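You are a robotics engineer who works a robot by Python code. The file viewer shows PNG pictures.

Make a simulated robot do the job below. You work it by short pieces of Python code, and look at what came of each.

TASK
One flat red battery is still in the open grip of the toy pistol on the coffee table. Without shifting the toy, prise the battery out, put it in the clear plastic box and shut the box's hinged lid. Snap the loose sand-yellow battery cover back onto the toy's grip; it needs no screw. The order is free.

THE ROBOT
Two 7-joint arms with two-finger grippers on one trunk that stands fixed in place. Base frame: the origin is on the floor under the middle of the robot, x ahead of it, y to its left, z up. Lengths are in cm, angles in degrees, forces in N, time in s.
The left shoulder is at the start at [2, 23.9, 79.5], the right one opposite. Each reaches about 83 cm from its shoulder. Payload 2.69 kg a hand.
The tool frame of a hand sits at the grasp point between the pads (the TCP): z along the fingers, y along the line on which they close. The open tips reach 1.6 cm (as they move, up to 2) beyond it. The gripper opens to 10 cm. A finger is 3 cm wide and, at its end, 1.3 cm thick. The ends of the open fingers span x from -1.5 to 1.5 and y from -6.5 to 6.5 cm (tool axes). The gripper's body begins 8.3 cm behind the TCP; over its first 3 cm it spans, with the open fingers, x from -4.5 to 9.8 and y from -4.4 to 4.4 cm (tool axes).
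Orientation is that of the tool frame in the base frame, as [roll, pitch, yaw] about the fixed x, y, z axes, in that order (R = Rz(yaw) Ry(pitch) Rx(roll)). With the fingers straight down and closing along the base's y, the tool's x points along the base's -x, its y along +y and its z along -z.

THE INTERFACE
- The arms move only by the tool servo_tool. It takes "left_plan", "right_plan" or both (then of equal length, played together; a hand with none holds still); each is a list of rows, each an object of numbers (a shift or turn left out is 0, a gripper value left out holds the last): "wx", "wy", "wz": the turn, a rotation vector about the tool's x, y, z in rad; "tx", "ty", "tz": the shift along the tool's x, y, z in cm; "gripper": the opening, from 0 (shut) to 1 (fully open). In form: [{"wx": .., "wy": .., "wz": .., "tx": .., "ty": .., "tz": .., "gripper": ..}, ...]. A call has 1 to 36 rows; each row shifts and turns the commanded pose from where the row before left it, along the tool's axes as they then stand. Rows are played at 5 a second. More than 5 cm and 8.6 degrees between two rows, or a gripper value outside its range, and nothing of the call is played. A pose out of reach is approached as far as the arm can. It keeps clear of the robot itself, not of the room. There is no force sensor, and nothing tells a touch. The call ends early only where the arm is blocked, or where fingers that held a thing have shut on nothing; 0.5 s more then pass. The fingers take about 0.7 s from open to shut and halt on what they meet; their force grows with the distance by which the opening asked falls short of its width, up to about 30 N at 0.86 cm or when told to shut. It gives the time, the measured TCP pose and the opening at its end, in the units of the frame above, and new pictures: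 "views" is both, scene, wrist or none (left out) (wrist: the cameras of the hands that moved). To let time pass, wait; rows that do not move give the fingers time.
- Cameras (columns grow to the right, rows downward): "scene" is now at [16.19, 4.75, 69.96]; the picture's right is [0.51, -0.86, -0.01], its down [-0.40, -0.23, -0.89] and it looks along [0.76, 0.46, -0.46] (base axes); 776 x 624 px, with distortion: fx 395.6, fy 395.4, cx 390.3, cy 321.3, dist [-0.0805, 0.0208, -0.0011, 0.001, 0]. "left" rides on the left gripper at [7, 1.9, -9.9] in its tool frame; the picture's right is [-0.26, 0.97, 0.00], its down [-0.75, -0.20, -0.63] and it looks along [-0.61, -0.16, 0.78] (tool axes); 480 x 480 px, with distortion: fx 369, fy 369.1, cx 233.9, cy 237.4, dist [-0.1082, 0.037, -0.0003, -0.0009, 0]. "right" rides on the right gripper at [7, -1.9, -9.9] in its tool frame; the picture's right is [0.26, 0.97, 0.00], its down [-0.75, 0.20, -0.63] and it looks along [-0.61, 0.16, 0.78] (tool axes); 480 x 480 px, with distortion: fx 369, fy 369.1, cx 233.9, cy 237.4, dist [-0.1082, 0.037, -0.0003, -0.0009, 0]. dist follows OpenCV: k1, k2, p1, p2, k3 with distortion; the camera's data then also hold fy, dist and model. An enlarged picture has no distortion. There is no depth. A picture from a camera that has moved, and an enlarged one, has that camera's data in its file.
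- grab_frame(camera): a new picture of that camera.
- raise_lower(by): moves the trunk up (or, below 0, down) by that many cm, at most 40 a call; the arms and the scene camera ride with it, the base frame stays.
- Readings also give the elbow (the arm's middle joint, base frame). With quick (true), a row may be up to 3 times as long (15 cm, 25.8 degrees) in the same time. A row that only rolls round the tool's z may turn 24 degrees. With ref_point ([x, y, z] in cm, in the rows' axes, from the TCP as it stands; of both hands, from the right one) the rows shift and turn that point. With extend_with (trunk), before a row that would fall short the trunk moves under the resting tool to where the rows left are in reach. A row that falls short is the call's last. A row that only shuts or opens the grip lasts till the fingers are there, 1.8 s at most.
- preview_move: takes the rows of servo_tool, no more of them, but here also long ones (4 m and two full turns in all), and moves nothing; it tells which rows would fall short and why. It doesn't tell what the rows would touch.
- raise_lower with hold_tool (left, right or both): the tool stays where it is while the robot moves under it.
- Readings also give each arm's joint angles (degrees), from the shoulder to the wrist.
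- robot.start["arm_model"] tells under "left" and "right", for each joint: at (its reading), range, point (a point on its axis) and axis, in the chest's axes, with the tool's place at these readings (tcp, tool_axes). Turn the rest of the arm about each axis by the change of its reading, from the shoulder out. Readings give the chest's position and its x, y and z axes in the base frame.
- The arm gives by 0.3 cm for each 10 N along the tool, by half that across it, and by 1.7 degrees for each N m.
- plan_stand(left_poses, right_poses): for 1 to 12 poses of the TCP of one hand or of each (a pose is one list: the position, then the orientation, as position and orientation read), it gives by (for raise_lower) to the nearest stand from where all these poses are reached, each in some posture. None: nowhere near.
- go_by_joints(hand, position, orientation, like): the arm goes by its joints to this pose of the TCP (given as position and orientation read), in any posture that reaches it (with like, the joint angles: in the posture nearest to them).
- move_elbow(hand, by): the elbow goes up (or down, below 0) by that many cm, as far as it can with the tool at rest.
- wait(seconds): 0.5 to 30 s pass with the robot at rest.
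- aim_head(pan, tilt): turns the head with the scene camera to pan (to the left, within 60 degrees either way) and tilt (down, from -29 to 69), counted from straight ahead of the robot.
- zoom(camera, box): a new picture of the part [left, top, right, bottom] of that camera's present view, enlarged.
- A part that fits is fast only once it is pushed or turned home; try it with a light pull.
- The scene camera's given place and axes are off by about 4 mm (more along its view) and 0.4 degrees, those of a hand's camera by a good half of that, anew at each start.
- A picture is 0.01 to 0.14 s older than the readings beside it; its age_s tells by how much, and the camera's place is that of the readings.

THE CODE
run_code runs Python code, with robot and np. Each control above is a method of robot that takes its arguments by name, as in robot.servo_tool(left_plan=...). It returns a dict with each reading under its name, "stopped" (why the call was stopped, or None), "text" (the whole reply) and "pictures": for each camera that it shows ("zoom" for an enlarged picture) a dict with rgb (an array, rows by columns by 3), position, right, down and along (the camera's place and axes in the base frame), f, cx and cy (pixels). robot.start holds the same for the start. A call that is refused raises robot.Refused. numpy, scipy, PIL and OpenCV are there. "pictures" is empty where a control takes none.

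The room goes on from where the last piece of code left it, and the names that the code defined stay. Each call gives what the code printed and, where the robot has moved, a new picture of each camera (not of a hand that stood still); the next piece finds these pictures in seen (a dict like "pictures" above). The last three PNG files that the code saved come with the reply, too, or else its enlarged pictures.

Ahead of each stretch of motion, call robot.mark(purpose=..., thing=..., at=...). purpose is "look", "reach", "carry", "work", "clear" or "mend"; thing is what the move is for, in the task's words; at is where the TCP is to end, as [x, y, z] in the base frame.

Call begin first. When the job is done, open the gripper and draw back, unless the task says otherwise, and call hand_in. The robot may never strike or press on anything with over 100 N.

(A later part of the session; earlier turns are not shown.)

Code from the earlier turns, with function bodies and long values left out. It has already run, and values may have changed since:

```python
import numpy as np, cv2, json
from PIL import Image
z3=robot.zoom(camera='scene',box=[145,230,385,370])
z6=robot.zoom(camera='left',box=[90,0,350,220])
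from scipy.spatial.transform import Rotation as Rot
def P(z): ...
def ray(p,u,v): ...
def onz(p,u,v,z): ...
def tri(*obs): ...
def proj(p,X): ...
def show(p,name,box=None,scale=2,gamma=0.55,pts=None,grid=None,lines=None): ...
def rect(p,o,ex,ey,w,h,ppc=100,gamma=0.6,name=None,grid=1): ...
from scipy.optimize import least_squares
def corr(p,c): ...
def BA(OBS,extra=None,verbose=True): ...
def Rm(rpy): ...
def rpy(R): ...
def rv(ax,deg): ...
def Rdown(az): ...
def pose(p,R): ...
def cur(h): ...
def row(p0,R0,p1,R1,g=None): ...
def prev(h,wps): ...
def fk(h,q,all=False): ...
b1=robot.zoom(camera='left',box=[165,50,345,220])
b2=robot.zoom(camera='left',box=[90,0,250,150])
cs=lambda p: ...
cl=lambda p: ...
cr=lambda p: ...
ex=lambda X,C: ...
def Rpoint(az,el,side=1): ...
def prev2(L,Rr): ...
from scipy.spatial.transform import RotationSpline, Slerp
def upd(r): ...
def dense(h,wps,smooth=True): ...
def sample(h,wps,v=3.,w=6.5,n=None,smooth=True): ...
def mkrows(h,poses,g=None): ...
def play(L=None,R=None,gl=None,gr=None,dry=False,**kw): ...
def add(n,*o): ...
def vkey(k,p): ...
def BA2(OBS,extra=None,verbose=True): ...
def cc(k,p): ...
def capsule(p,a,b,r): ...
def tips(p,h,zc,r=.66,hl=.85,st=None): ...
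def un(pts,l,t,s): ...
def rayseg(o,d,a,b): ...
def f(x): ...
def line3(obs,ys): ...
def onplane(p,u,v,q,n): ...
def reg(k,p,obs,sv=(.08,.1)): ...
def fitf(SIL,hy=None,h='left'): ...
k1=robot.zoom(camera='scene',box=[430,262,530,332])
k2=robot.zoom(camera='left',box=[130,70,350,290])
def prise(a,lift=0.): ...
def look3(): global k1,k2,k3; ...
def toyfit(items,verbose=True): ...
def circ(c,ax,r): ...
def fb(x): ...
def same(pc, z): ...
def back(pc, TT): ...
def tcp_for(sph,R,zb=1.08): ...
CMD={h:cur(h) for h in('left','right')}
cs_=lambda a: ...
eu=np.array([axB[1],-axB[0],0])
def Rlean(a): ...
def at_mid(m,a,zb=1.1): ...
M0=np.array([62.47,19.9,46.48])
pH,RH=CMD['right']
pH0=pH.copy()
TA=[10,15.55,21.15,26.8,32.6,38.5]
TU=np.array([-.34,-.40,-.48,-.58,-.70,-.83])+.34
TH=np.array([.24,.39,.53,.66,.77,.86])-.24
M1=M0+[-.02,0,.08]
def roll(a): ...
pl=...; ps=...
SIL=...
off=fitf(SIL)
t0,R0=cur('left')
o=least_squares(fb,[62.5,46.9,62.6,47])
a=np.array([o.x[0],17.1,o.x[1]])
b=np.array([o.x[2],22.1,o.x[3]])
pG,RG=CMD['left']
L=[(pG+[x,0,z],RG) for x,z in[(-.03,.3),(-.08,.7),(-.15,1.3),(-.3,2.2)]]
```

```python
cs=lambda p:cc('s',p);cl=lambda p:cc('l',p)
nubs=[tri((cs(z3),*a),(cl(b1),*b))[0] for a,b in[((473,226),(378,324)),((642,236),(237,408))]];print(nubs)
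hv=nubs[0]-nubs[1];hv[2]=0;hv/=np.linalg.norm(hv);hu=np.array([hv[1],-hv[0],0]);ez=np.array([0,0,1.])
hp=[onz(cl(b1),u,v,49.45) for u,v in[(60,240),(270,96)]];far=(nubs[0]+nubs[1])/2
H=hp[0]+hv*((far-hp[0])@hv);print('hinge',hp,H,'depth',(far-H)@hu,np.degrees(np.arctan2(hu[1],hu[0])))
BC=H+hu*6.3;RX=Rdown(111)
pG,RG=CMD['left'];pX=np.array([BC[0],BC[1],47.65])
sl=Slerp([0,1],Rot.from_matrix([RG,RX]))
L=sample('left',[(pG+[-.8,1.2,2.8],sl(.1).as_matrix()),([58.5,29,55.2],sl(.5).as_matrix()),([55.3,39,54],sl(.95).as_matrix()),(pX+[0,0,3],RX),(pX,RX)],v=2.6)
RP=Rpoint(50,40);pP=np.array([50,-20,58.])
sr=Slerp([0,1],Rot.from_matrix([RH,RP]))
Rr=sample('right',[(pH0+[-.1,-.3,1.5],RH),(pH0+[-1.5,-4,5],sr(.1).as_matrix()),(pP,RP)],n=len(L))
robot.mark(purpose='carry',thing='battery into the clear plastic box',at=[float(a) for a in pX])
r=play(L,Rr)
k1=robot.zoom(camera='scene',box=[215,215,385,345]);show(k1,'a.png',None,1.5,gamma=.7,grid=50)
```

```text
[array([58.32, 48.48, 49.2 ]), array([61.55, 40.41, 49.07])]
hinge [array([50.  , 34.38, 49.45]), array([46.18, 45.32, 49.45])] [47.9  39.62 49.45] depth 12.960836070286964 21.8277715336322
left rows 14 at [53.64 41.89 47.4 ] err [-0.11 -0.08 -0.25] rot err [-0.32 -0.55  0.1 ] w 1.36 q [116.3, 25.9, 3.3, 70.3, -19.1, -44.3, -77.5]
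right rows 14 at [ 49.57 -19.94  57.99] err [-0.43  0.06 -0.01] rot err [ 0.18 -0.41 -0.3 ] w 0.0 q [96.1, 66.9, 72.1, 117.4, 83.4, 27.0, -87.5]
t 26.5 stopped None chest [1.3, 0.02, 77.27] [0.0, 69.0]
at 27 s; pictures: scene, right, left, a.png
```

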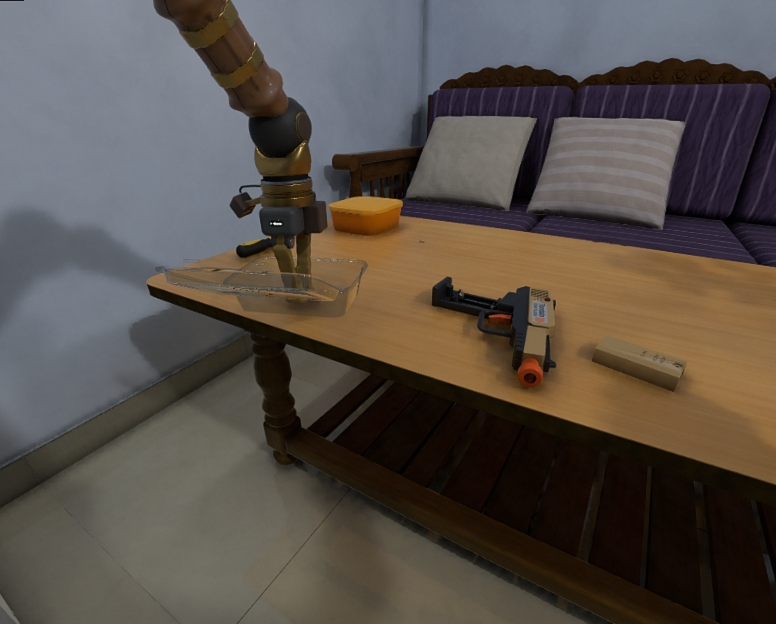

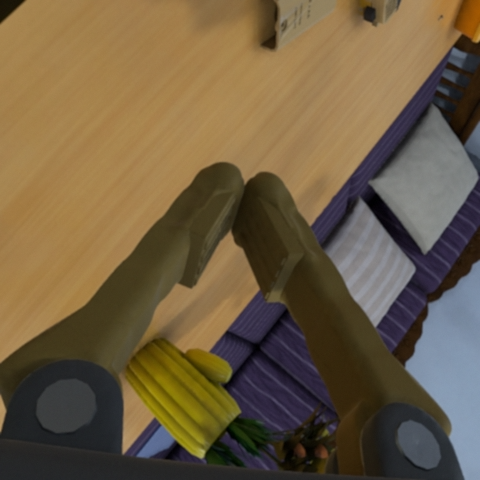

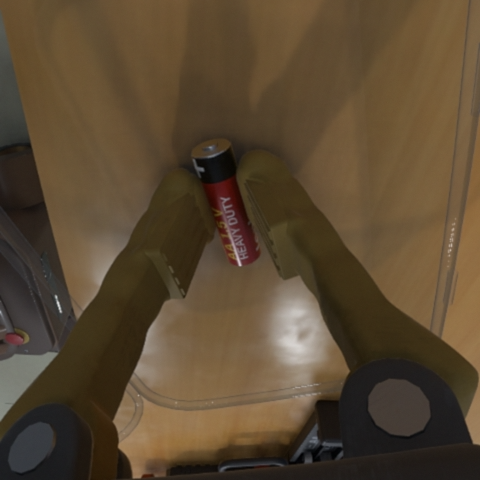

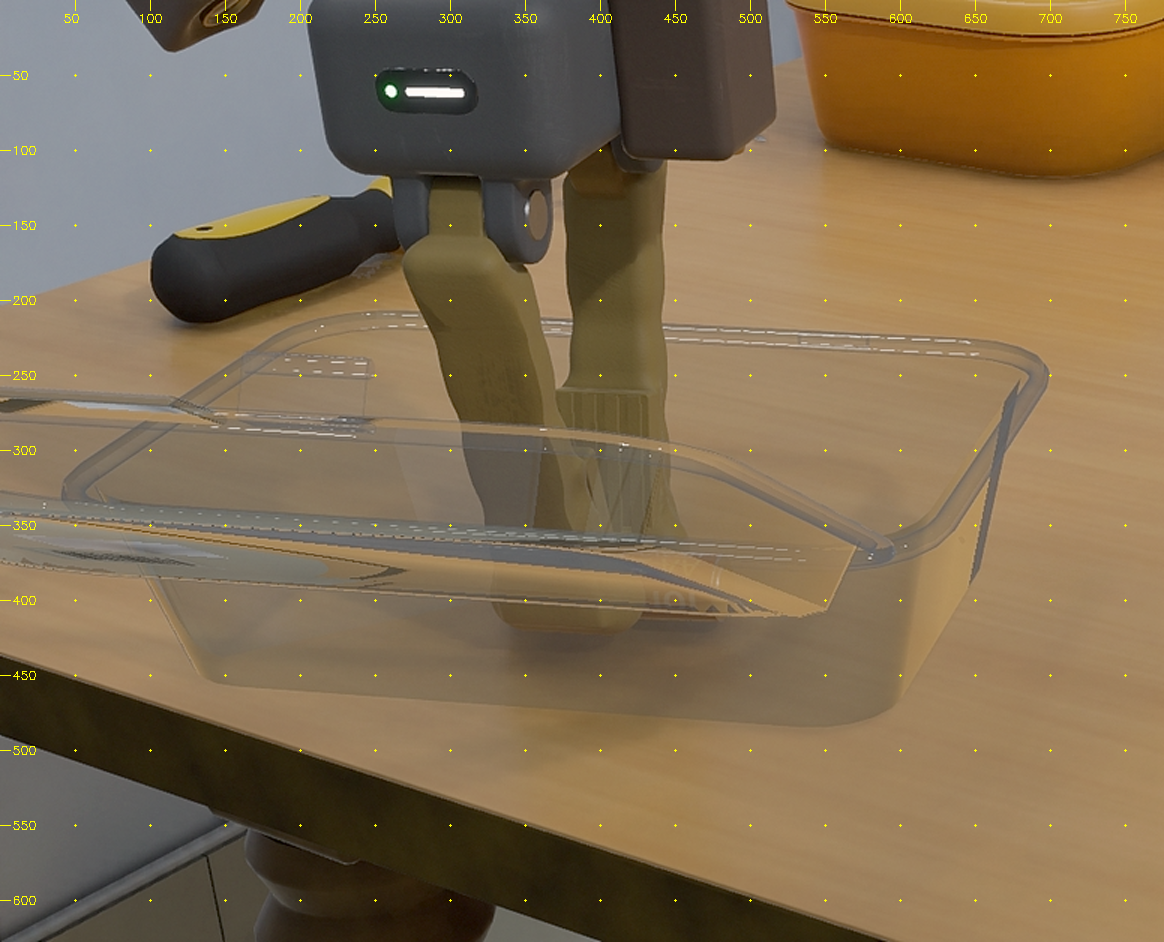

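```python
LN=cc('l',robot.grab_frame(camera='left')['pictures']['left']);K1=cs(k1)
RIM=[(cl(b1),un([(92,700),(135,797),(250,925),(378,1062),(440,1083),(530,1047),(750,925),(1000,778),(1085,705),(1105,640),(1040,505),(930,310),(870,215),(800,180)],0,0,2.5)),
(cs(z3),un([(497,242),(560,178),(700,80),(780,64),(1000,78),(1300,94),(1378,115),(1340,190),(1290,278)],30,190,2)),
(K1,un([(70,490),(160,420),(300,332),(380,320),(750,336),(980,349),(1040,378),(990,455),(930,540)],0,0,1.5)),
(LN,[(460,180),(445,300),(180,405),(260,397),(140,385)])]
LID=[(cl(b2),un([(88,735),(120,665),(450,358),(780,50),(110,815),(300,935),(520,1085),(610,1113)],0,0,2.5)),
(cl(b1),un([(773,70),(755,135),(300,490),(600,275)],0,0,2.5)),
(cs(z3),un([(65,180),(300,186),(750,215),(1000,240),(1100,255),(1230,300),(200,210),(420,250)],30,190,2)),
(K1,un([(400,430),(600,445),(720,462),(800,505),(880,548)],0,0,1.5))]
def rr(a,b,r,n=12):
    out=[]
    for i,(sx,sy) in enumerate([(1,1),(-1,1),(-1,-1),(1,-1)]):
        t=np.linspace(0,np.pi/2,n)+i*np.pi/2;out.append(np.c_[sx*(a-r)+r*np.cos(t),sy*(b-r)+r*np.sin(t)])
    out=np.vstack(out);return np.vstack([out,out[:1]])
def boxm(x,phi=None,n=0.):
    H=x[:3];u=np.array([np.cos(np.radians(x[3])),np.sin(np.radians(x[3])),0]);v=np.cross(ez,u);a,b,r=x[4:7];ph=np.radians(x[7] if phi is None else phi)
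    q=rr(a,b,r);rim=H+np.outer(q[:,0]+a+.15,u)+np.outer(q[:,1],v)-.1*ez
    e=np.cos(ph)*u+np.sin(ph)*ez;nn=-np.sin(ph)*u+np.cos(ph)*ez
    return rim,H+np.outer(q[:,0]+a+.15,e)+np.outer(q[:,1],v)+(.1+n)*nn
def dpoly(p,u,v,Q):
    o,d=ray(p,u,v);M=np.eye(3)-np.outer(d,d);A=(Q[:-1]-o)@M;B=np.diff(Q,axis=0)@M;t=np.clip(-(A*B).sum(1)/((B*B).sum(1)+1e-12),0,1);return np.linalg.norm(A+t[:,None]*B,axis=1).min()
def fbx(x):
    rim,lid=boxm(x);return [dpoly(p,u,v,rim) for p,pts in RIM for u,v in pts]+[dpoly(p,u,v,lid) for p,pts in LID for u,v in pts]
o=least_squares(fbx,[48,39.7,49.4,21.5,6.1,8.5,2,150]);BX=o.x;print(BX,np.abs(o.fun).mean(),np.abs(o.fun).max())
show(cl(z6),'a.png',None,2,gamma=.8,lines=boxm(BX));show(cs(z3),'b.png',[30,190,750,440],2,gamma=.7,lines=list(boxm(BX))+[boxm(BX,n=1.35)[1]])
H=BX[:3];hu=np.array([np.cos(np.radians(BX[3])),np.sin(np.radians(BX[3])),0]);hv=np.cross(ez,hu)
ph=np.radians(BX[7]);e=np.cos(ph)*hu+np.sin(ph)*ez;nn=-np.sin(ph)*hu+np.cos(ph)*ez
for uv in[(216,63),(123,150)]:
    x=onplane(cl(b2),*uv,H,nn)-H;print('tab',x@e,x@hv)
```

```text
[ 48.07  39.84  49.41  21.23   6.19   8.78   2.11 149.58] 0.04038055048544354 0.14728979986137292
tab 13.644362792444346 1.9537814654131944
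tab 13.654757105135923 -1.962296283654535
at 27 s; pictures: a.png, b.png
```

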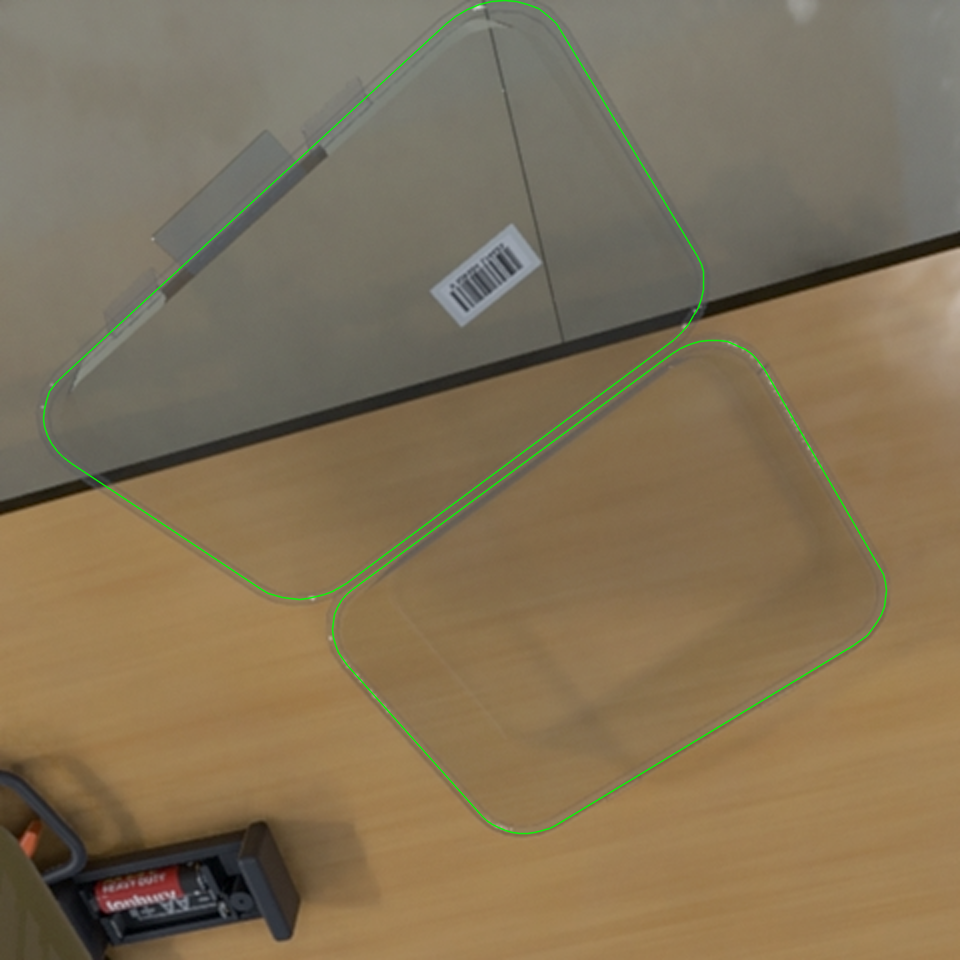

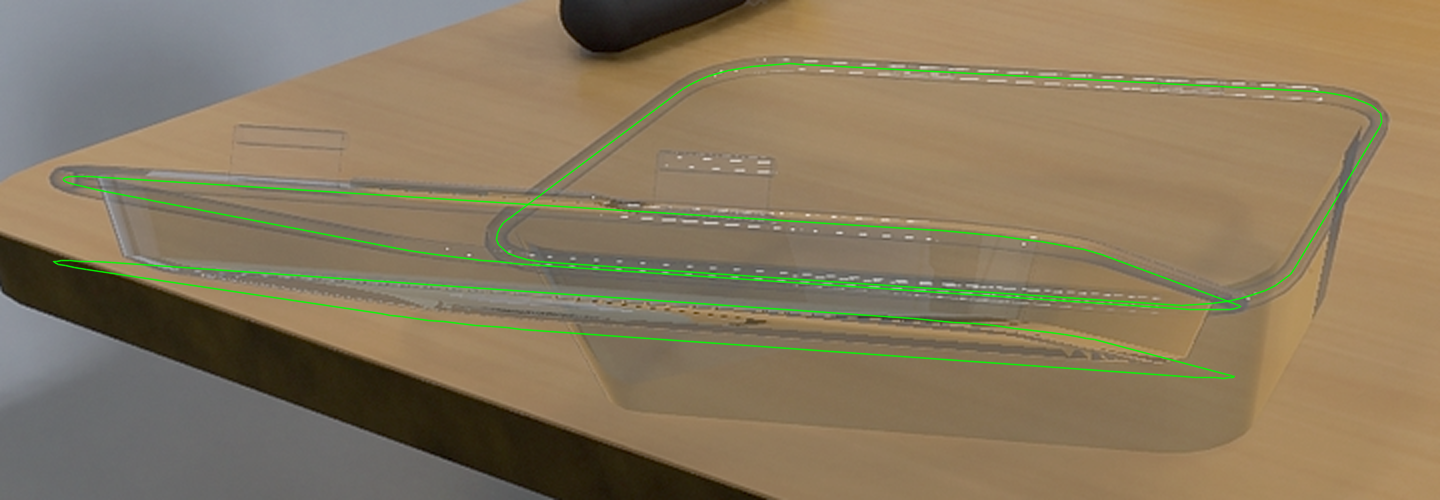

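```python
AZB=BX[3]
def lidpose(u,z,b,v=0.):
    R=Rpoint(AZB,b);return H+hu*u+ez*z+hv*v-R@[0,0,1.0]+[.2,0,.15],R
t=np.linspace(0,2*np.pi,40);back_=np.array([[1.63,.48],[2.68,-2.91],[3.58,-5.91],[4.4,-9.3]])
bk=np.vstack([np.linspace(a,b,60) for a,b in zip(back_[:-1],back_[1:])]);FO=np.vstack([np.c_[.8+.78*np.cos(t),.78*np.sin(t)],bk]);FO=np.vstack([FO,FO*[-1,1]])
def fout(b): b=np.radians(b);return FO[:,:1]*np.array([np.sin(b),np.cos(b)])+FO[:,1:]*np.array([np.cos(b),-np.sin(b)])
def arc(phi,gap=0.):
    b=np.interp(phi,[0,20,90,150],[88,84,62,45]);ec=np.interp(phi,[0,60,100,150],[10.6,10.2,10.4,11.5])
    e=cs_(np.radians(phi));n=np.array([-e[1],e[0]]);F=fout(b);fe=F@e+ec;fn=F@n
    prof=np.interp(fe,[0,.7,11.9,12.55,13.65,13.66],[0,1.35,1.35,.2,.1,-99]);nc=(prof-fn).max()+gap
    q=e*ec+n*nc;return q[0],q[1],b
for ph_ in(150,140,130,110,90,60,30,10,0): print(ph_,np.round(arc(ph_),2))
W1=[lidpose(5.6,1.5,88),lidpose(-2,8.3,72),lidpose(-11,10.2,56),lidpose(-14.7,7.7,49),lidpose(-14,4.6,45.5),lidpose(*arc(150,.5))]
L1=sample('left',W1,v=3.)
W2=[lidpose(*arc(a)) for a in range(145,-1,-8)]
play(L1+W2,dry=True)
im=np.full((700,1000,3),255,np.uint8);T=lambda q:np.round(np.c_[600+25*q[:,0],520-25*q[:,1]]).astype(np.int32)
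e=cs_(np.radians(149.6));n=np.array([-e[1],e[0]]);lp=np.array([[0,0],[.7,1.35],[11.9,1.35],[12.55,0],[13.65,0],[12.8,0],[12.8,-1],[12.8,0]])
cv2.polylines(im,[T(lp[:,:1]*e+lp[:,1:]*n)],True,(255,0,0),2);cv2.polylines(im,[T(np.array([[0,0],[1,-4.4],[11.5,-4.4],[12.5,0]]))],False,(255,0,0),2)
for p,R in L1:
    m=p+R@[0,0,1.]-[.2,0,.15]-H;b=np.degrees(np.arctan2(-R[2,2],R[:,2]@hu))
    for q in T(fout(b)+[m@hu,m[2]]): cv2.circle(im,tuple(int(a) for a in q),0,(0,0,200),-1)
Image.fromarray(im).save('a.png')
```

```text
150 [-11.76   2.63  45.  ]
140 [-10.9    4.56  47.83]
130 [-9.71  6.29 50.67]
110 [-6.57  8.91 56.33]
90 [-3.01 10.35 62.  ]
60 [ 2.69 10.23 71.43]
30 [ 7.8   7.29 80.86]
10 [ 9.99  4.01 86.  ]
0 [10.6   2.16 88.  ]
PREVIEW 33 left hand would fall short: row 10, 11, 33 (row 10: joint 4 at its end (1 is at the shoulder); short by 1.9 cm and 3.0 degrees; another posture of the arm reaches the last pose; with extend_with the robot looks for a place from which the rows are in reach)
at 27 s; pictures: scene, a.png
```

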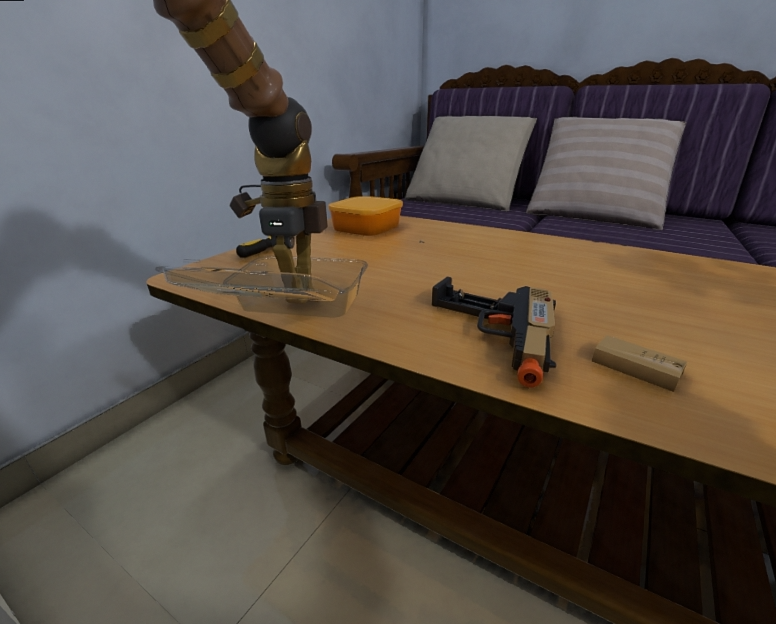

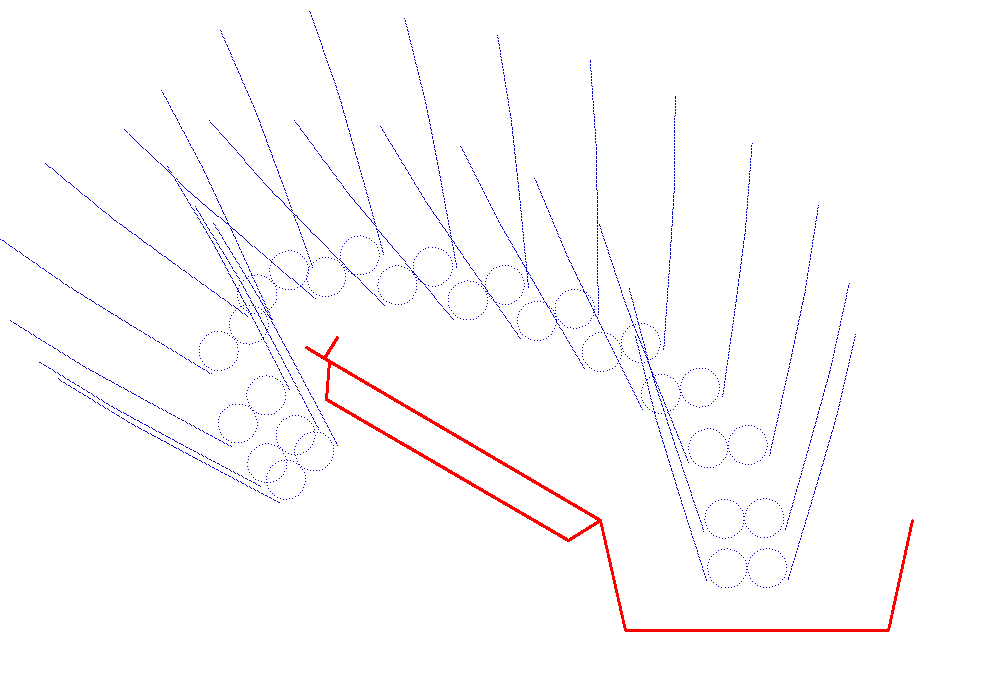

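```python
def arc(phi,gap=0.):
    b=np.interp(phi,[0,20,90,130,150],[86,82,62,52,50]);ec=np.interp(phi,[0,60,100,150],[10.6,10.2,10.4,11.3])
    e=cs_(np.radians(phi));n=np.array([-e[1],e[0]]);F=fout(b);fe=F@e+ec;fn=F@n
    prof=np.interp(fe,[0,.7,11.9,12.55,13.65,13.66],[0,1.35,1.35,.2,.1,-99]);nc=(prof-fn).max()+gap
    q=e*ec+n*nc;return q[0],q[1],b
W1=[lidpose(5.6,1.5,88),lidpose(-2,8.3,76),lidpose(-11,10.,64),lidpose(-14.5,7.6,58),lidpose(-13.9,4.6,53),lidpose(*arc(150,.6))]
L1=sample('left',W1,v=3.)
W2=[lidpose(*arc(a)) for a in list(range(145,0,-8))+[0]]
SH=np.array([3.3,23.95,77.25])
print([round(float(np.linalg.norm(p-20.5*R[:,2]-SH)),1) for p,R in L1+W2])
play(L1+W2,dry=True)
```

```text
[54.0, 53.3, 51.4, 48.2, 44.7, 40.9, 36.7, 32.6, 28.4, 24.3, 21.7, 21.9, 23.1, 23.8, 24.0, 24.5, 25.4, 26.9, 28.7, 30.7, 32.8, 34.9, 37.2, 39.6, 41.9, 44.2, 46.5, 48.7, 50.7, 52.6, 54.3, 55.6, 56.8, 56.9]
PREVIEW 34 left hand would fall short: row 11, 12 (row 11: joint 4 at its end (1 is at the shoulder); short by 2.7 cm and 4.0 degrees; another posture of the arm reaches the last pose; with extend_with the robot looks for a place from which the rows are in reach)
at 27 s; pictures: scene
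```

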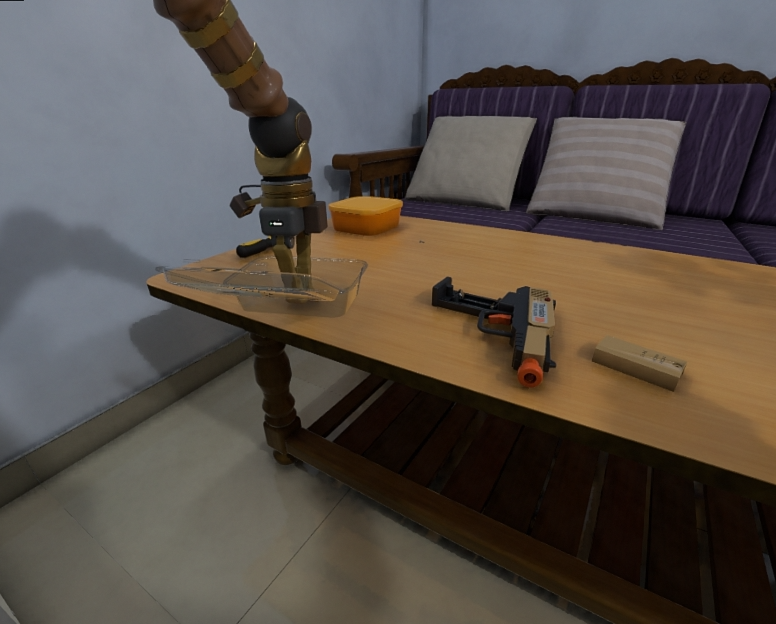

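```python
def lidpose(u,z,b,g=0.,v=0.):
    R=Rpoint(AZB,b)@rv([0,1,0],-g);return H+hu*u+ez*z+hv*v-R@[0,0,1.0]+[.2,0,.15],R
def arc(phi,gap=0.):
    b=np.interp(phi,[0,20,90,130,150],[88,83,61,48,45]);ec=np.interp(phi,[0,60,100,150],[10.6,10.2,10.4,11.4]);g=np.interp(phi,[0,15,130,150],[0,0,26,28])
    e=cs_(np.radians(phi));n=np.array([-e[1],e[0]]);F=fout(b);fe=F@e+ec;fn=F@n
    prof=np.interp(fe,[0,.7,11.9,12.55,13.65,13.66],[0,1.35,1.35,.2,.1,-99]);nc=(prof-fn).max()+gap
    q=e*ec+n*nc;return q[0],q[1],b,g
W1=[lidpose(5.6,1.5,88,2),lidpose(-2,8.5,74,14),lidpose(-11,10.4,60,25),lidpose(-14.7,7.8,53,28),lidpose(-14,4.6,48,28),lidpose(*arc(150,.6))]
L1=sample('left',W1,v=3.)
W2=[lidpose(*arc(a)) for a in list(range(145,0,-8))+[0]]
print([round(float(np.linalg.norm(p-20.5*R[:,2]-SH)),1) for p,R in L1+W2]);print(L1[-1][0]-20.5*L1[-1][1][:,2])
play(L1+W2,dry=True)
```

```text
[54.0, 53.4, 51.7, 48.6, 45.4, 41.9, 38.1, 34.5, 30.9, 27.5, 24.6, 23.7, 24.7, 26.0, 26.8, 26.7, 26.8, 27.4, 28.3, 29.7, 31.4, 33.3, 35.3, 37.5, 39.7, 42.0, 44.3, 46.6, 48.8, 50.9, 52.9, 54.7, 56.2, 57.5, 57.7]
[20.91 40.04 64.98]
PREVIEW 35 left hand would fall short: row 12 (row 12: joint 4 at its end (1 is at the shoulder); short by 1.4 cm and 3.0 degrees; another posture of the arm reaches the last pose; with extend_with the robot looks for a place from which the rows are in reach)
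at 27 s; pictures: scene
```

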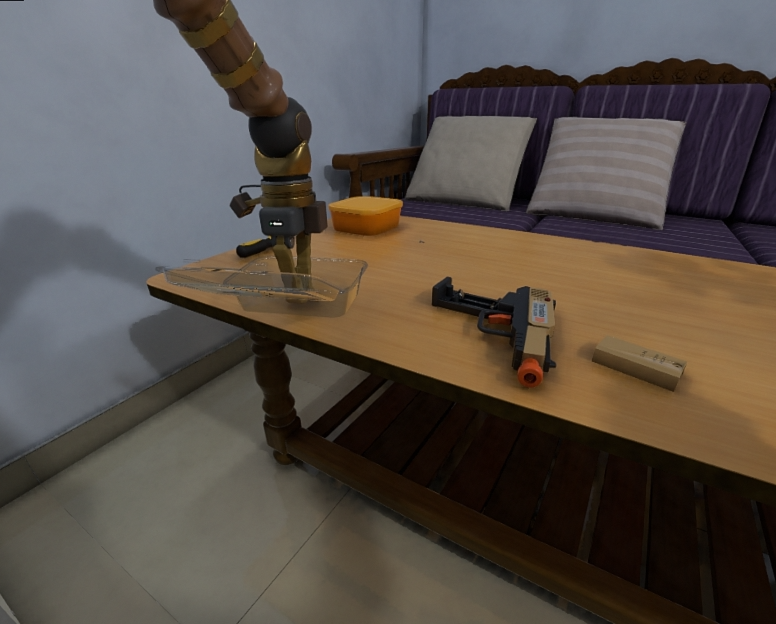

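```python
W1=[lidpose(5.6,1.5,88,2),lidpose(-2,8.5,76,17),lidpose(-11,10.5,64,32),lidpose(-14.7,7.8,57,35),lidpose(-14,4.6,50,32),lidpose(*arc(150,.6))]
L1=sample('left',W1,v=3.)
print([round(float(np.linalg.norm(p-20.5*R[:,2]-SH)),1) for p,R in L1])
ok=robot.preview_move(left_plan=mkrows('left',L1+W2))['text'];print(ok)
if ok=='every row is in reach':
    robot.mark(purpose='clear',thing='battery (let go in the box)',at=[float(a) for a in CMD['left'][0]])
    r=play([CMD['left']],gl={0:.24})
    robot.mark(purpose='reach',thing="box's hinged lid",at=[float(a) for a in L1[-1][0]])
    r=play(L1,gl={4:0.})
    k1=robot.zoom(camera='scene',box=[130,180,390,380]);show(k1,'a.png',None,1.5,gamma=.7,lines=boxm(BX))
```

```text
[54.0, 53.4, 51.7, 48.9, 45.8, 42.5, 39.1, 35.8, 32.7, 29.7, 27.0, 25.9, 25.8, 26.4, 26.8]
every row is in reach
left rows 1 at [53.59 41.9  47.36] err [-0.16 -0.07 -0.29] rot err [-0.45 -0.5   0.  ] w 2.42 q [116.3, 25.9, 3.2, 70.3, -19.1, -44.3, -77.5]
t 27.1 stopped None chest [1.31, 0.03, 77.27] [0.0, 69.0]
left rows 15 at [36.11 35.77 51.71] err [-0.22  0.07 -0.48] rot err [-0.11 -0.42  0.02] w 0.0 q [129.8, 119.8, 31.3, 139.8, -137.0, -39.8, -42.5]
t 32.9 stopped None chest [1.29, 0.03, 77.31] [0.0, 69.0]
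at 33 s; pictures: scene, left, a.png
```

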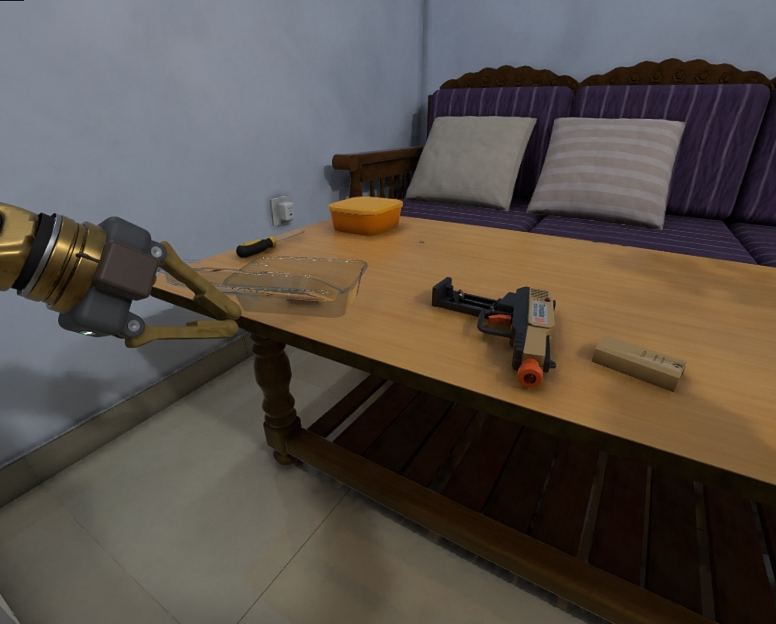

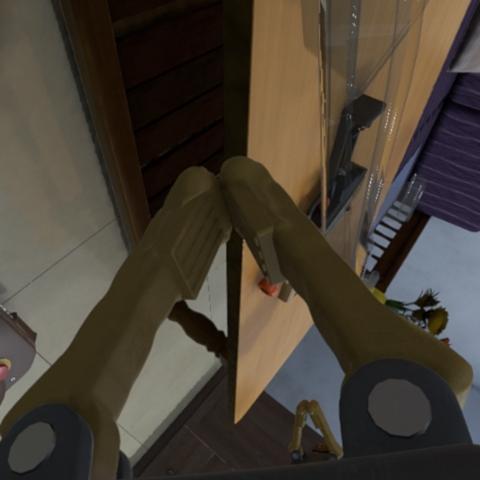

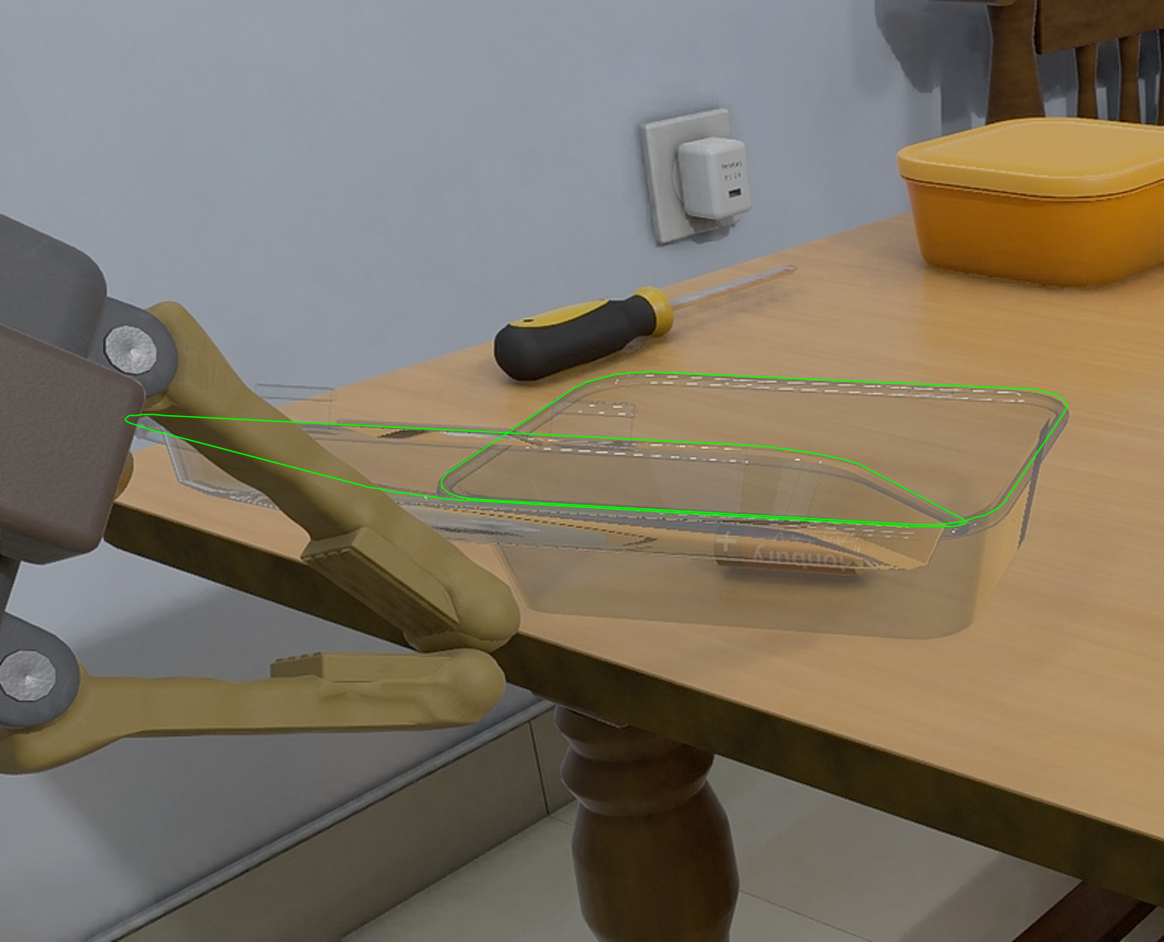

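```python
robot.mark(purpose='work',thing="box's hinged lid (swing it shut)",at=[float(a) for a in lidpose(*arc(0))[0]])
def lp_(a,gap=0.):
    p,R=lidpose(*arc(a,gap));return p+[0,0,.2],R
r=play([lp_(a) for a in(149,144,137,129,121,116)])
k1=robot.zoom(camera='scene',box=[130,150,390,350]);show(cs(k1),'a.png',None,1.5,gamma=.7,lines=boxm(BX,116))
```

```text
left rows 6 at [40.18 37.41 58.14] err [-0.39  0.15 -0.59] rot err [-0.15 -0.85  0.4 ] w 0.0 q [136.7, 104.7, 40.8, 136.0, -119.4, -54.4, -35.3]
t 34.6 stopped None chest [1.29, 0.03, 77.31] [0.0, 69.0]
at 35 s; pictures: scene, left, a.png
```

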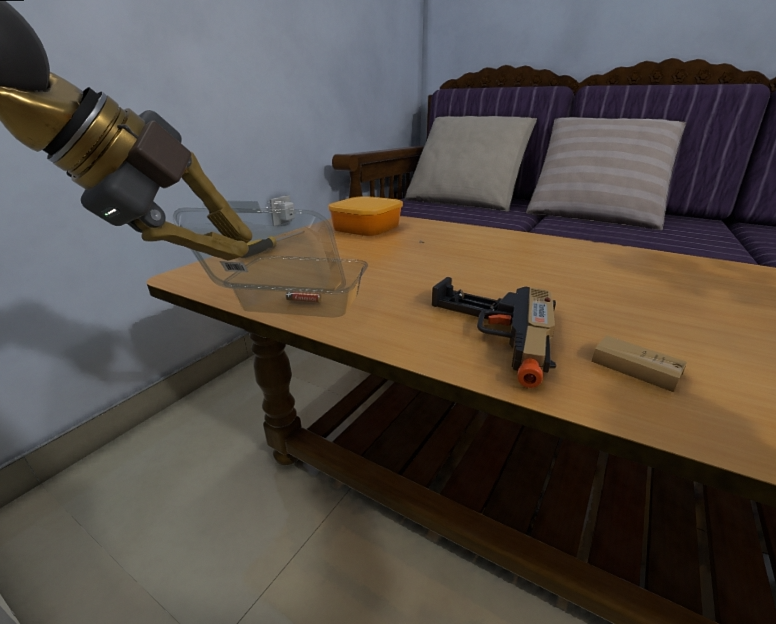

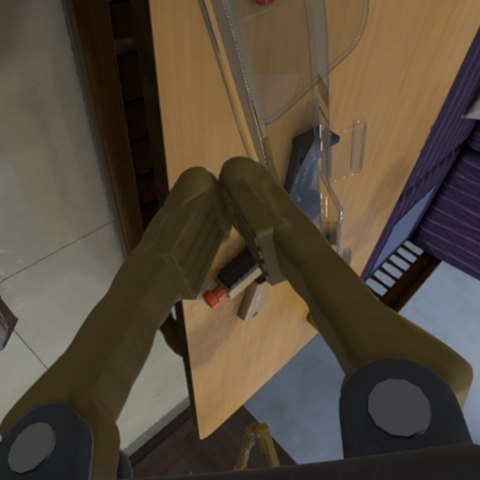

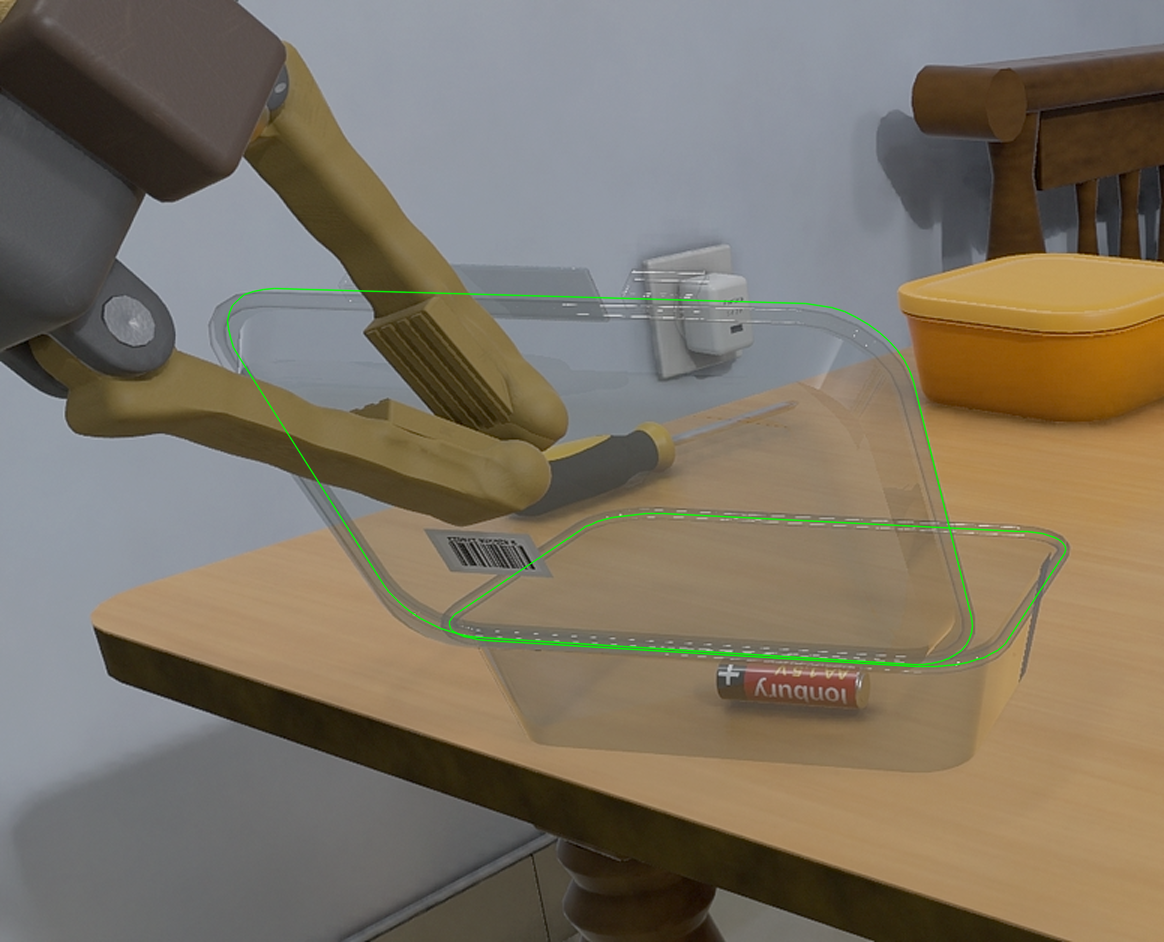

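```python
r=play([lp_(a) for a in(112,104,94,84,74,64,54,44,34,25,17,11,7)])
k1=robot.zoom(camera='scene',box=[215,215,385,345]);show(cs(k1),'a.png',None,1.5,gamma=.7,grid=50)
k2=robot.zoom(camera='left',box=[200,100,480,380]);show(k2,'b.png',None,2,gamma=.7,grid=50)
```

```text
left rows 13 at [57.41 43.69 54.06] err [-0.32  0.18 -0.14] rot err [-0.42 -0.86 -0.03] w 0.0 q [110.2, 43.6, 44.1, 62.3, -62.6, -65.5, -60.4]
t 37.7 stopped None chest [1.31, 0.03, 77.31] [0.0, 69.0]
at 38 s; pictures: scene, left, a.png, b.png
```

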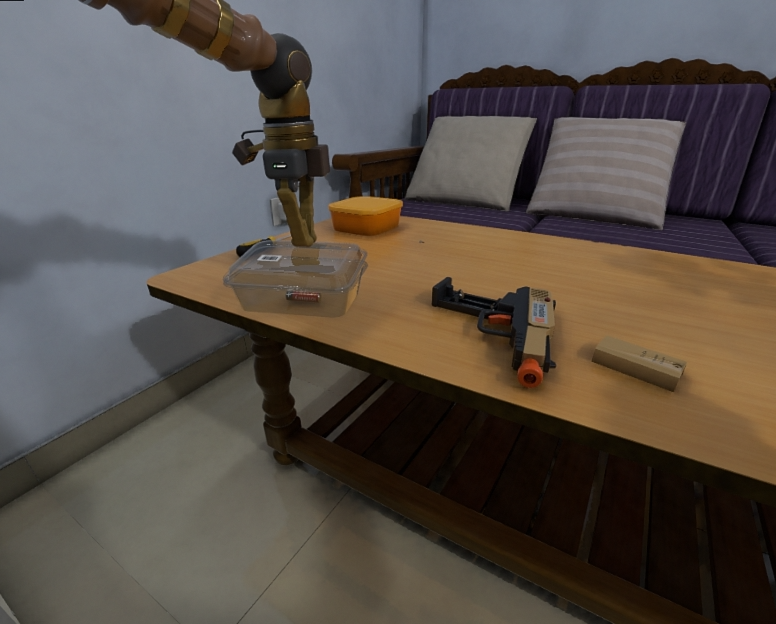

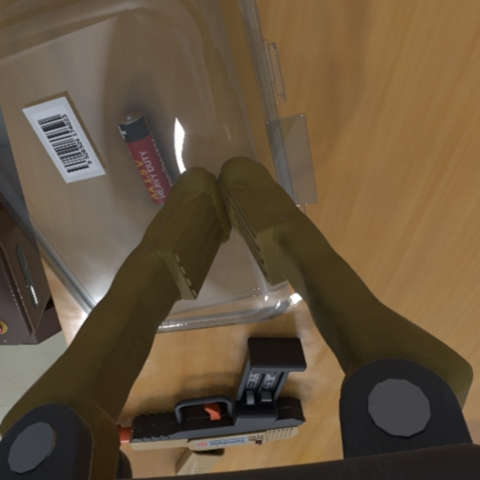

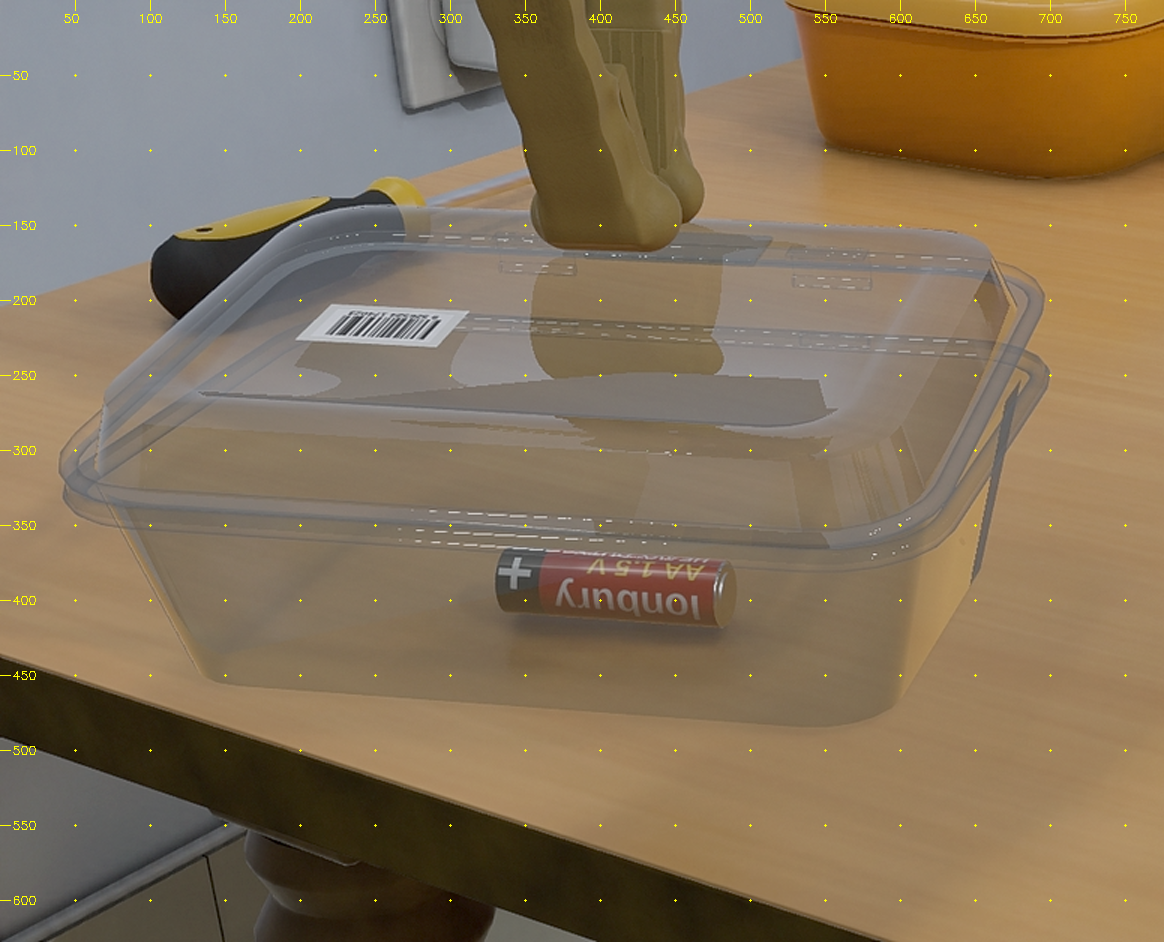

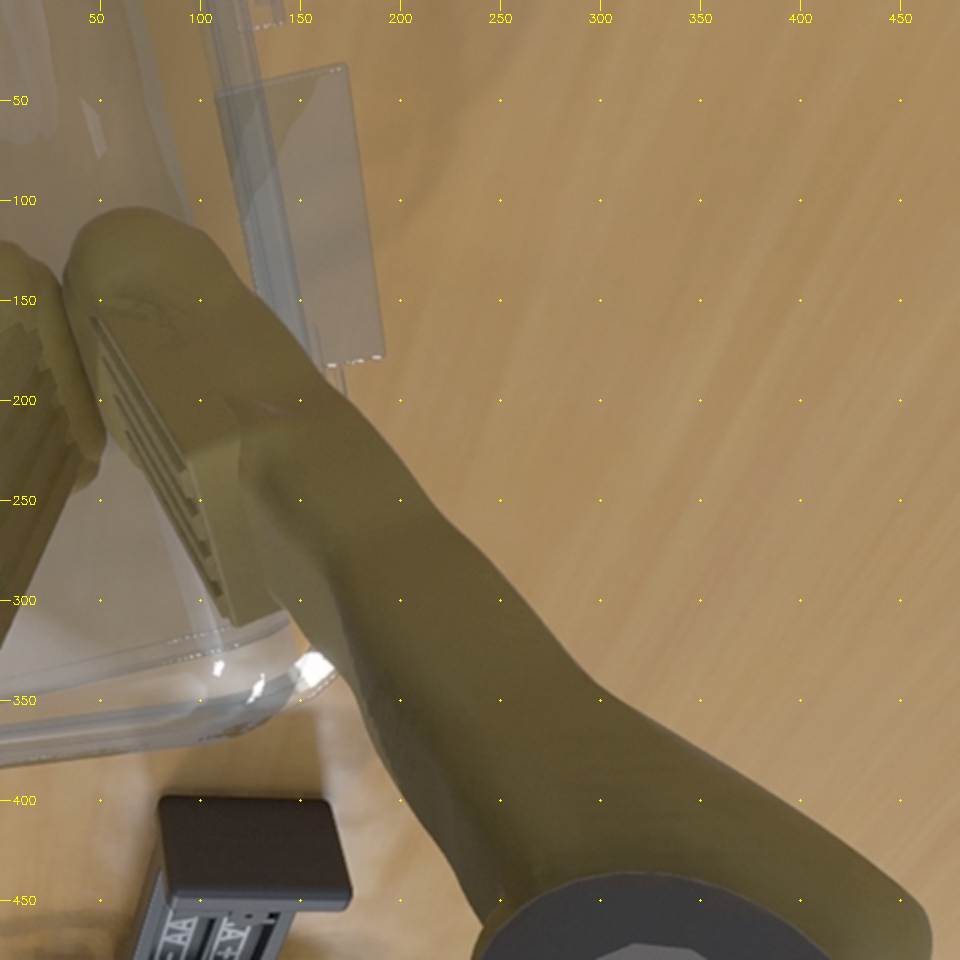

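```python
pE,RE=lp_(0)
robot.mark(purpose='work',thing="box's hinged lid (press it home)",at=[float(a) for a in pE+[0,0,-.7]])
r=play([lp_(4.5),lp_(1.5),(pE+[0,0,-.15],RE),(pE+[0,0,-.45],RE),(pE+[0,0,-.7],RE)])
k1=robot.zoom(camera='scene',box=[215,215,385,345]);show(cs(k1),'a.png',None,1.5,gamma=.7,grid=50)
k2=robot.zoom(camera='scene',box=[315,238,380,288]);show(k2,'b.png',None,1.3,gamma=.7,grid=50)
```

```text
left rows 5 at [57.91 43.71 52.69] err [-0.21  0.05  0.48] rot err [-0.47 -0.72 -0.03] w 0.0 q [106.5, 41.4, 45.1, 56.6, -60.0, -66.9, -63.7]
t 38.9 stopped None chest [1.32, 0.06, 77.47] [0.0, 69.0]
at 39 s; pictures: scene, left, a.png, b.png
```

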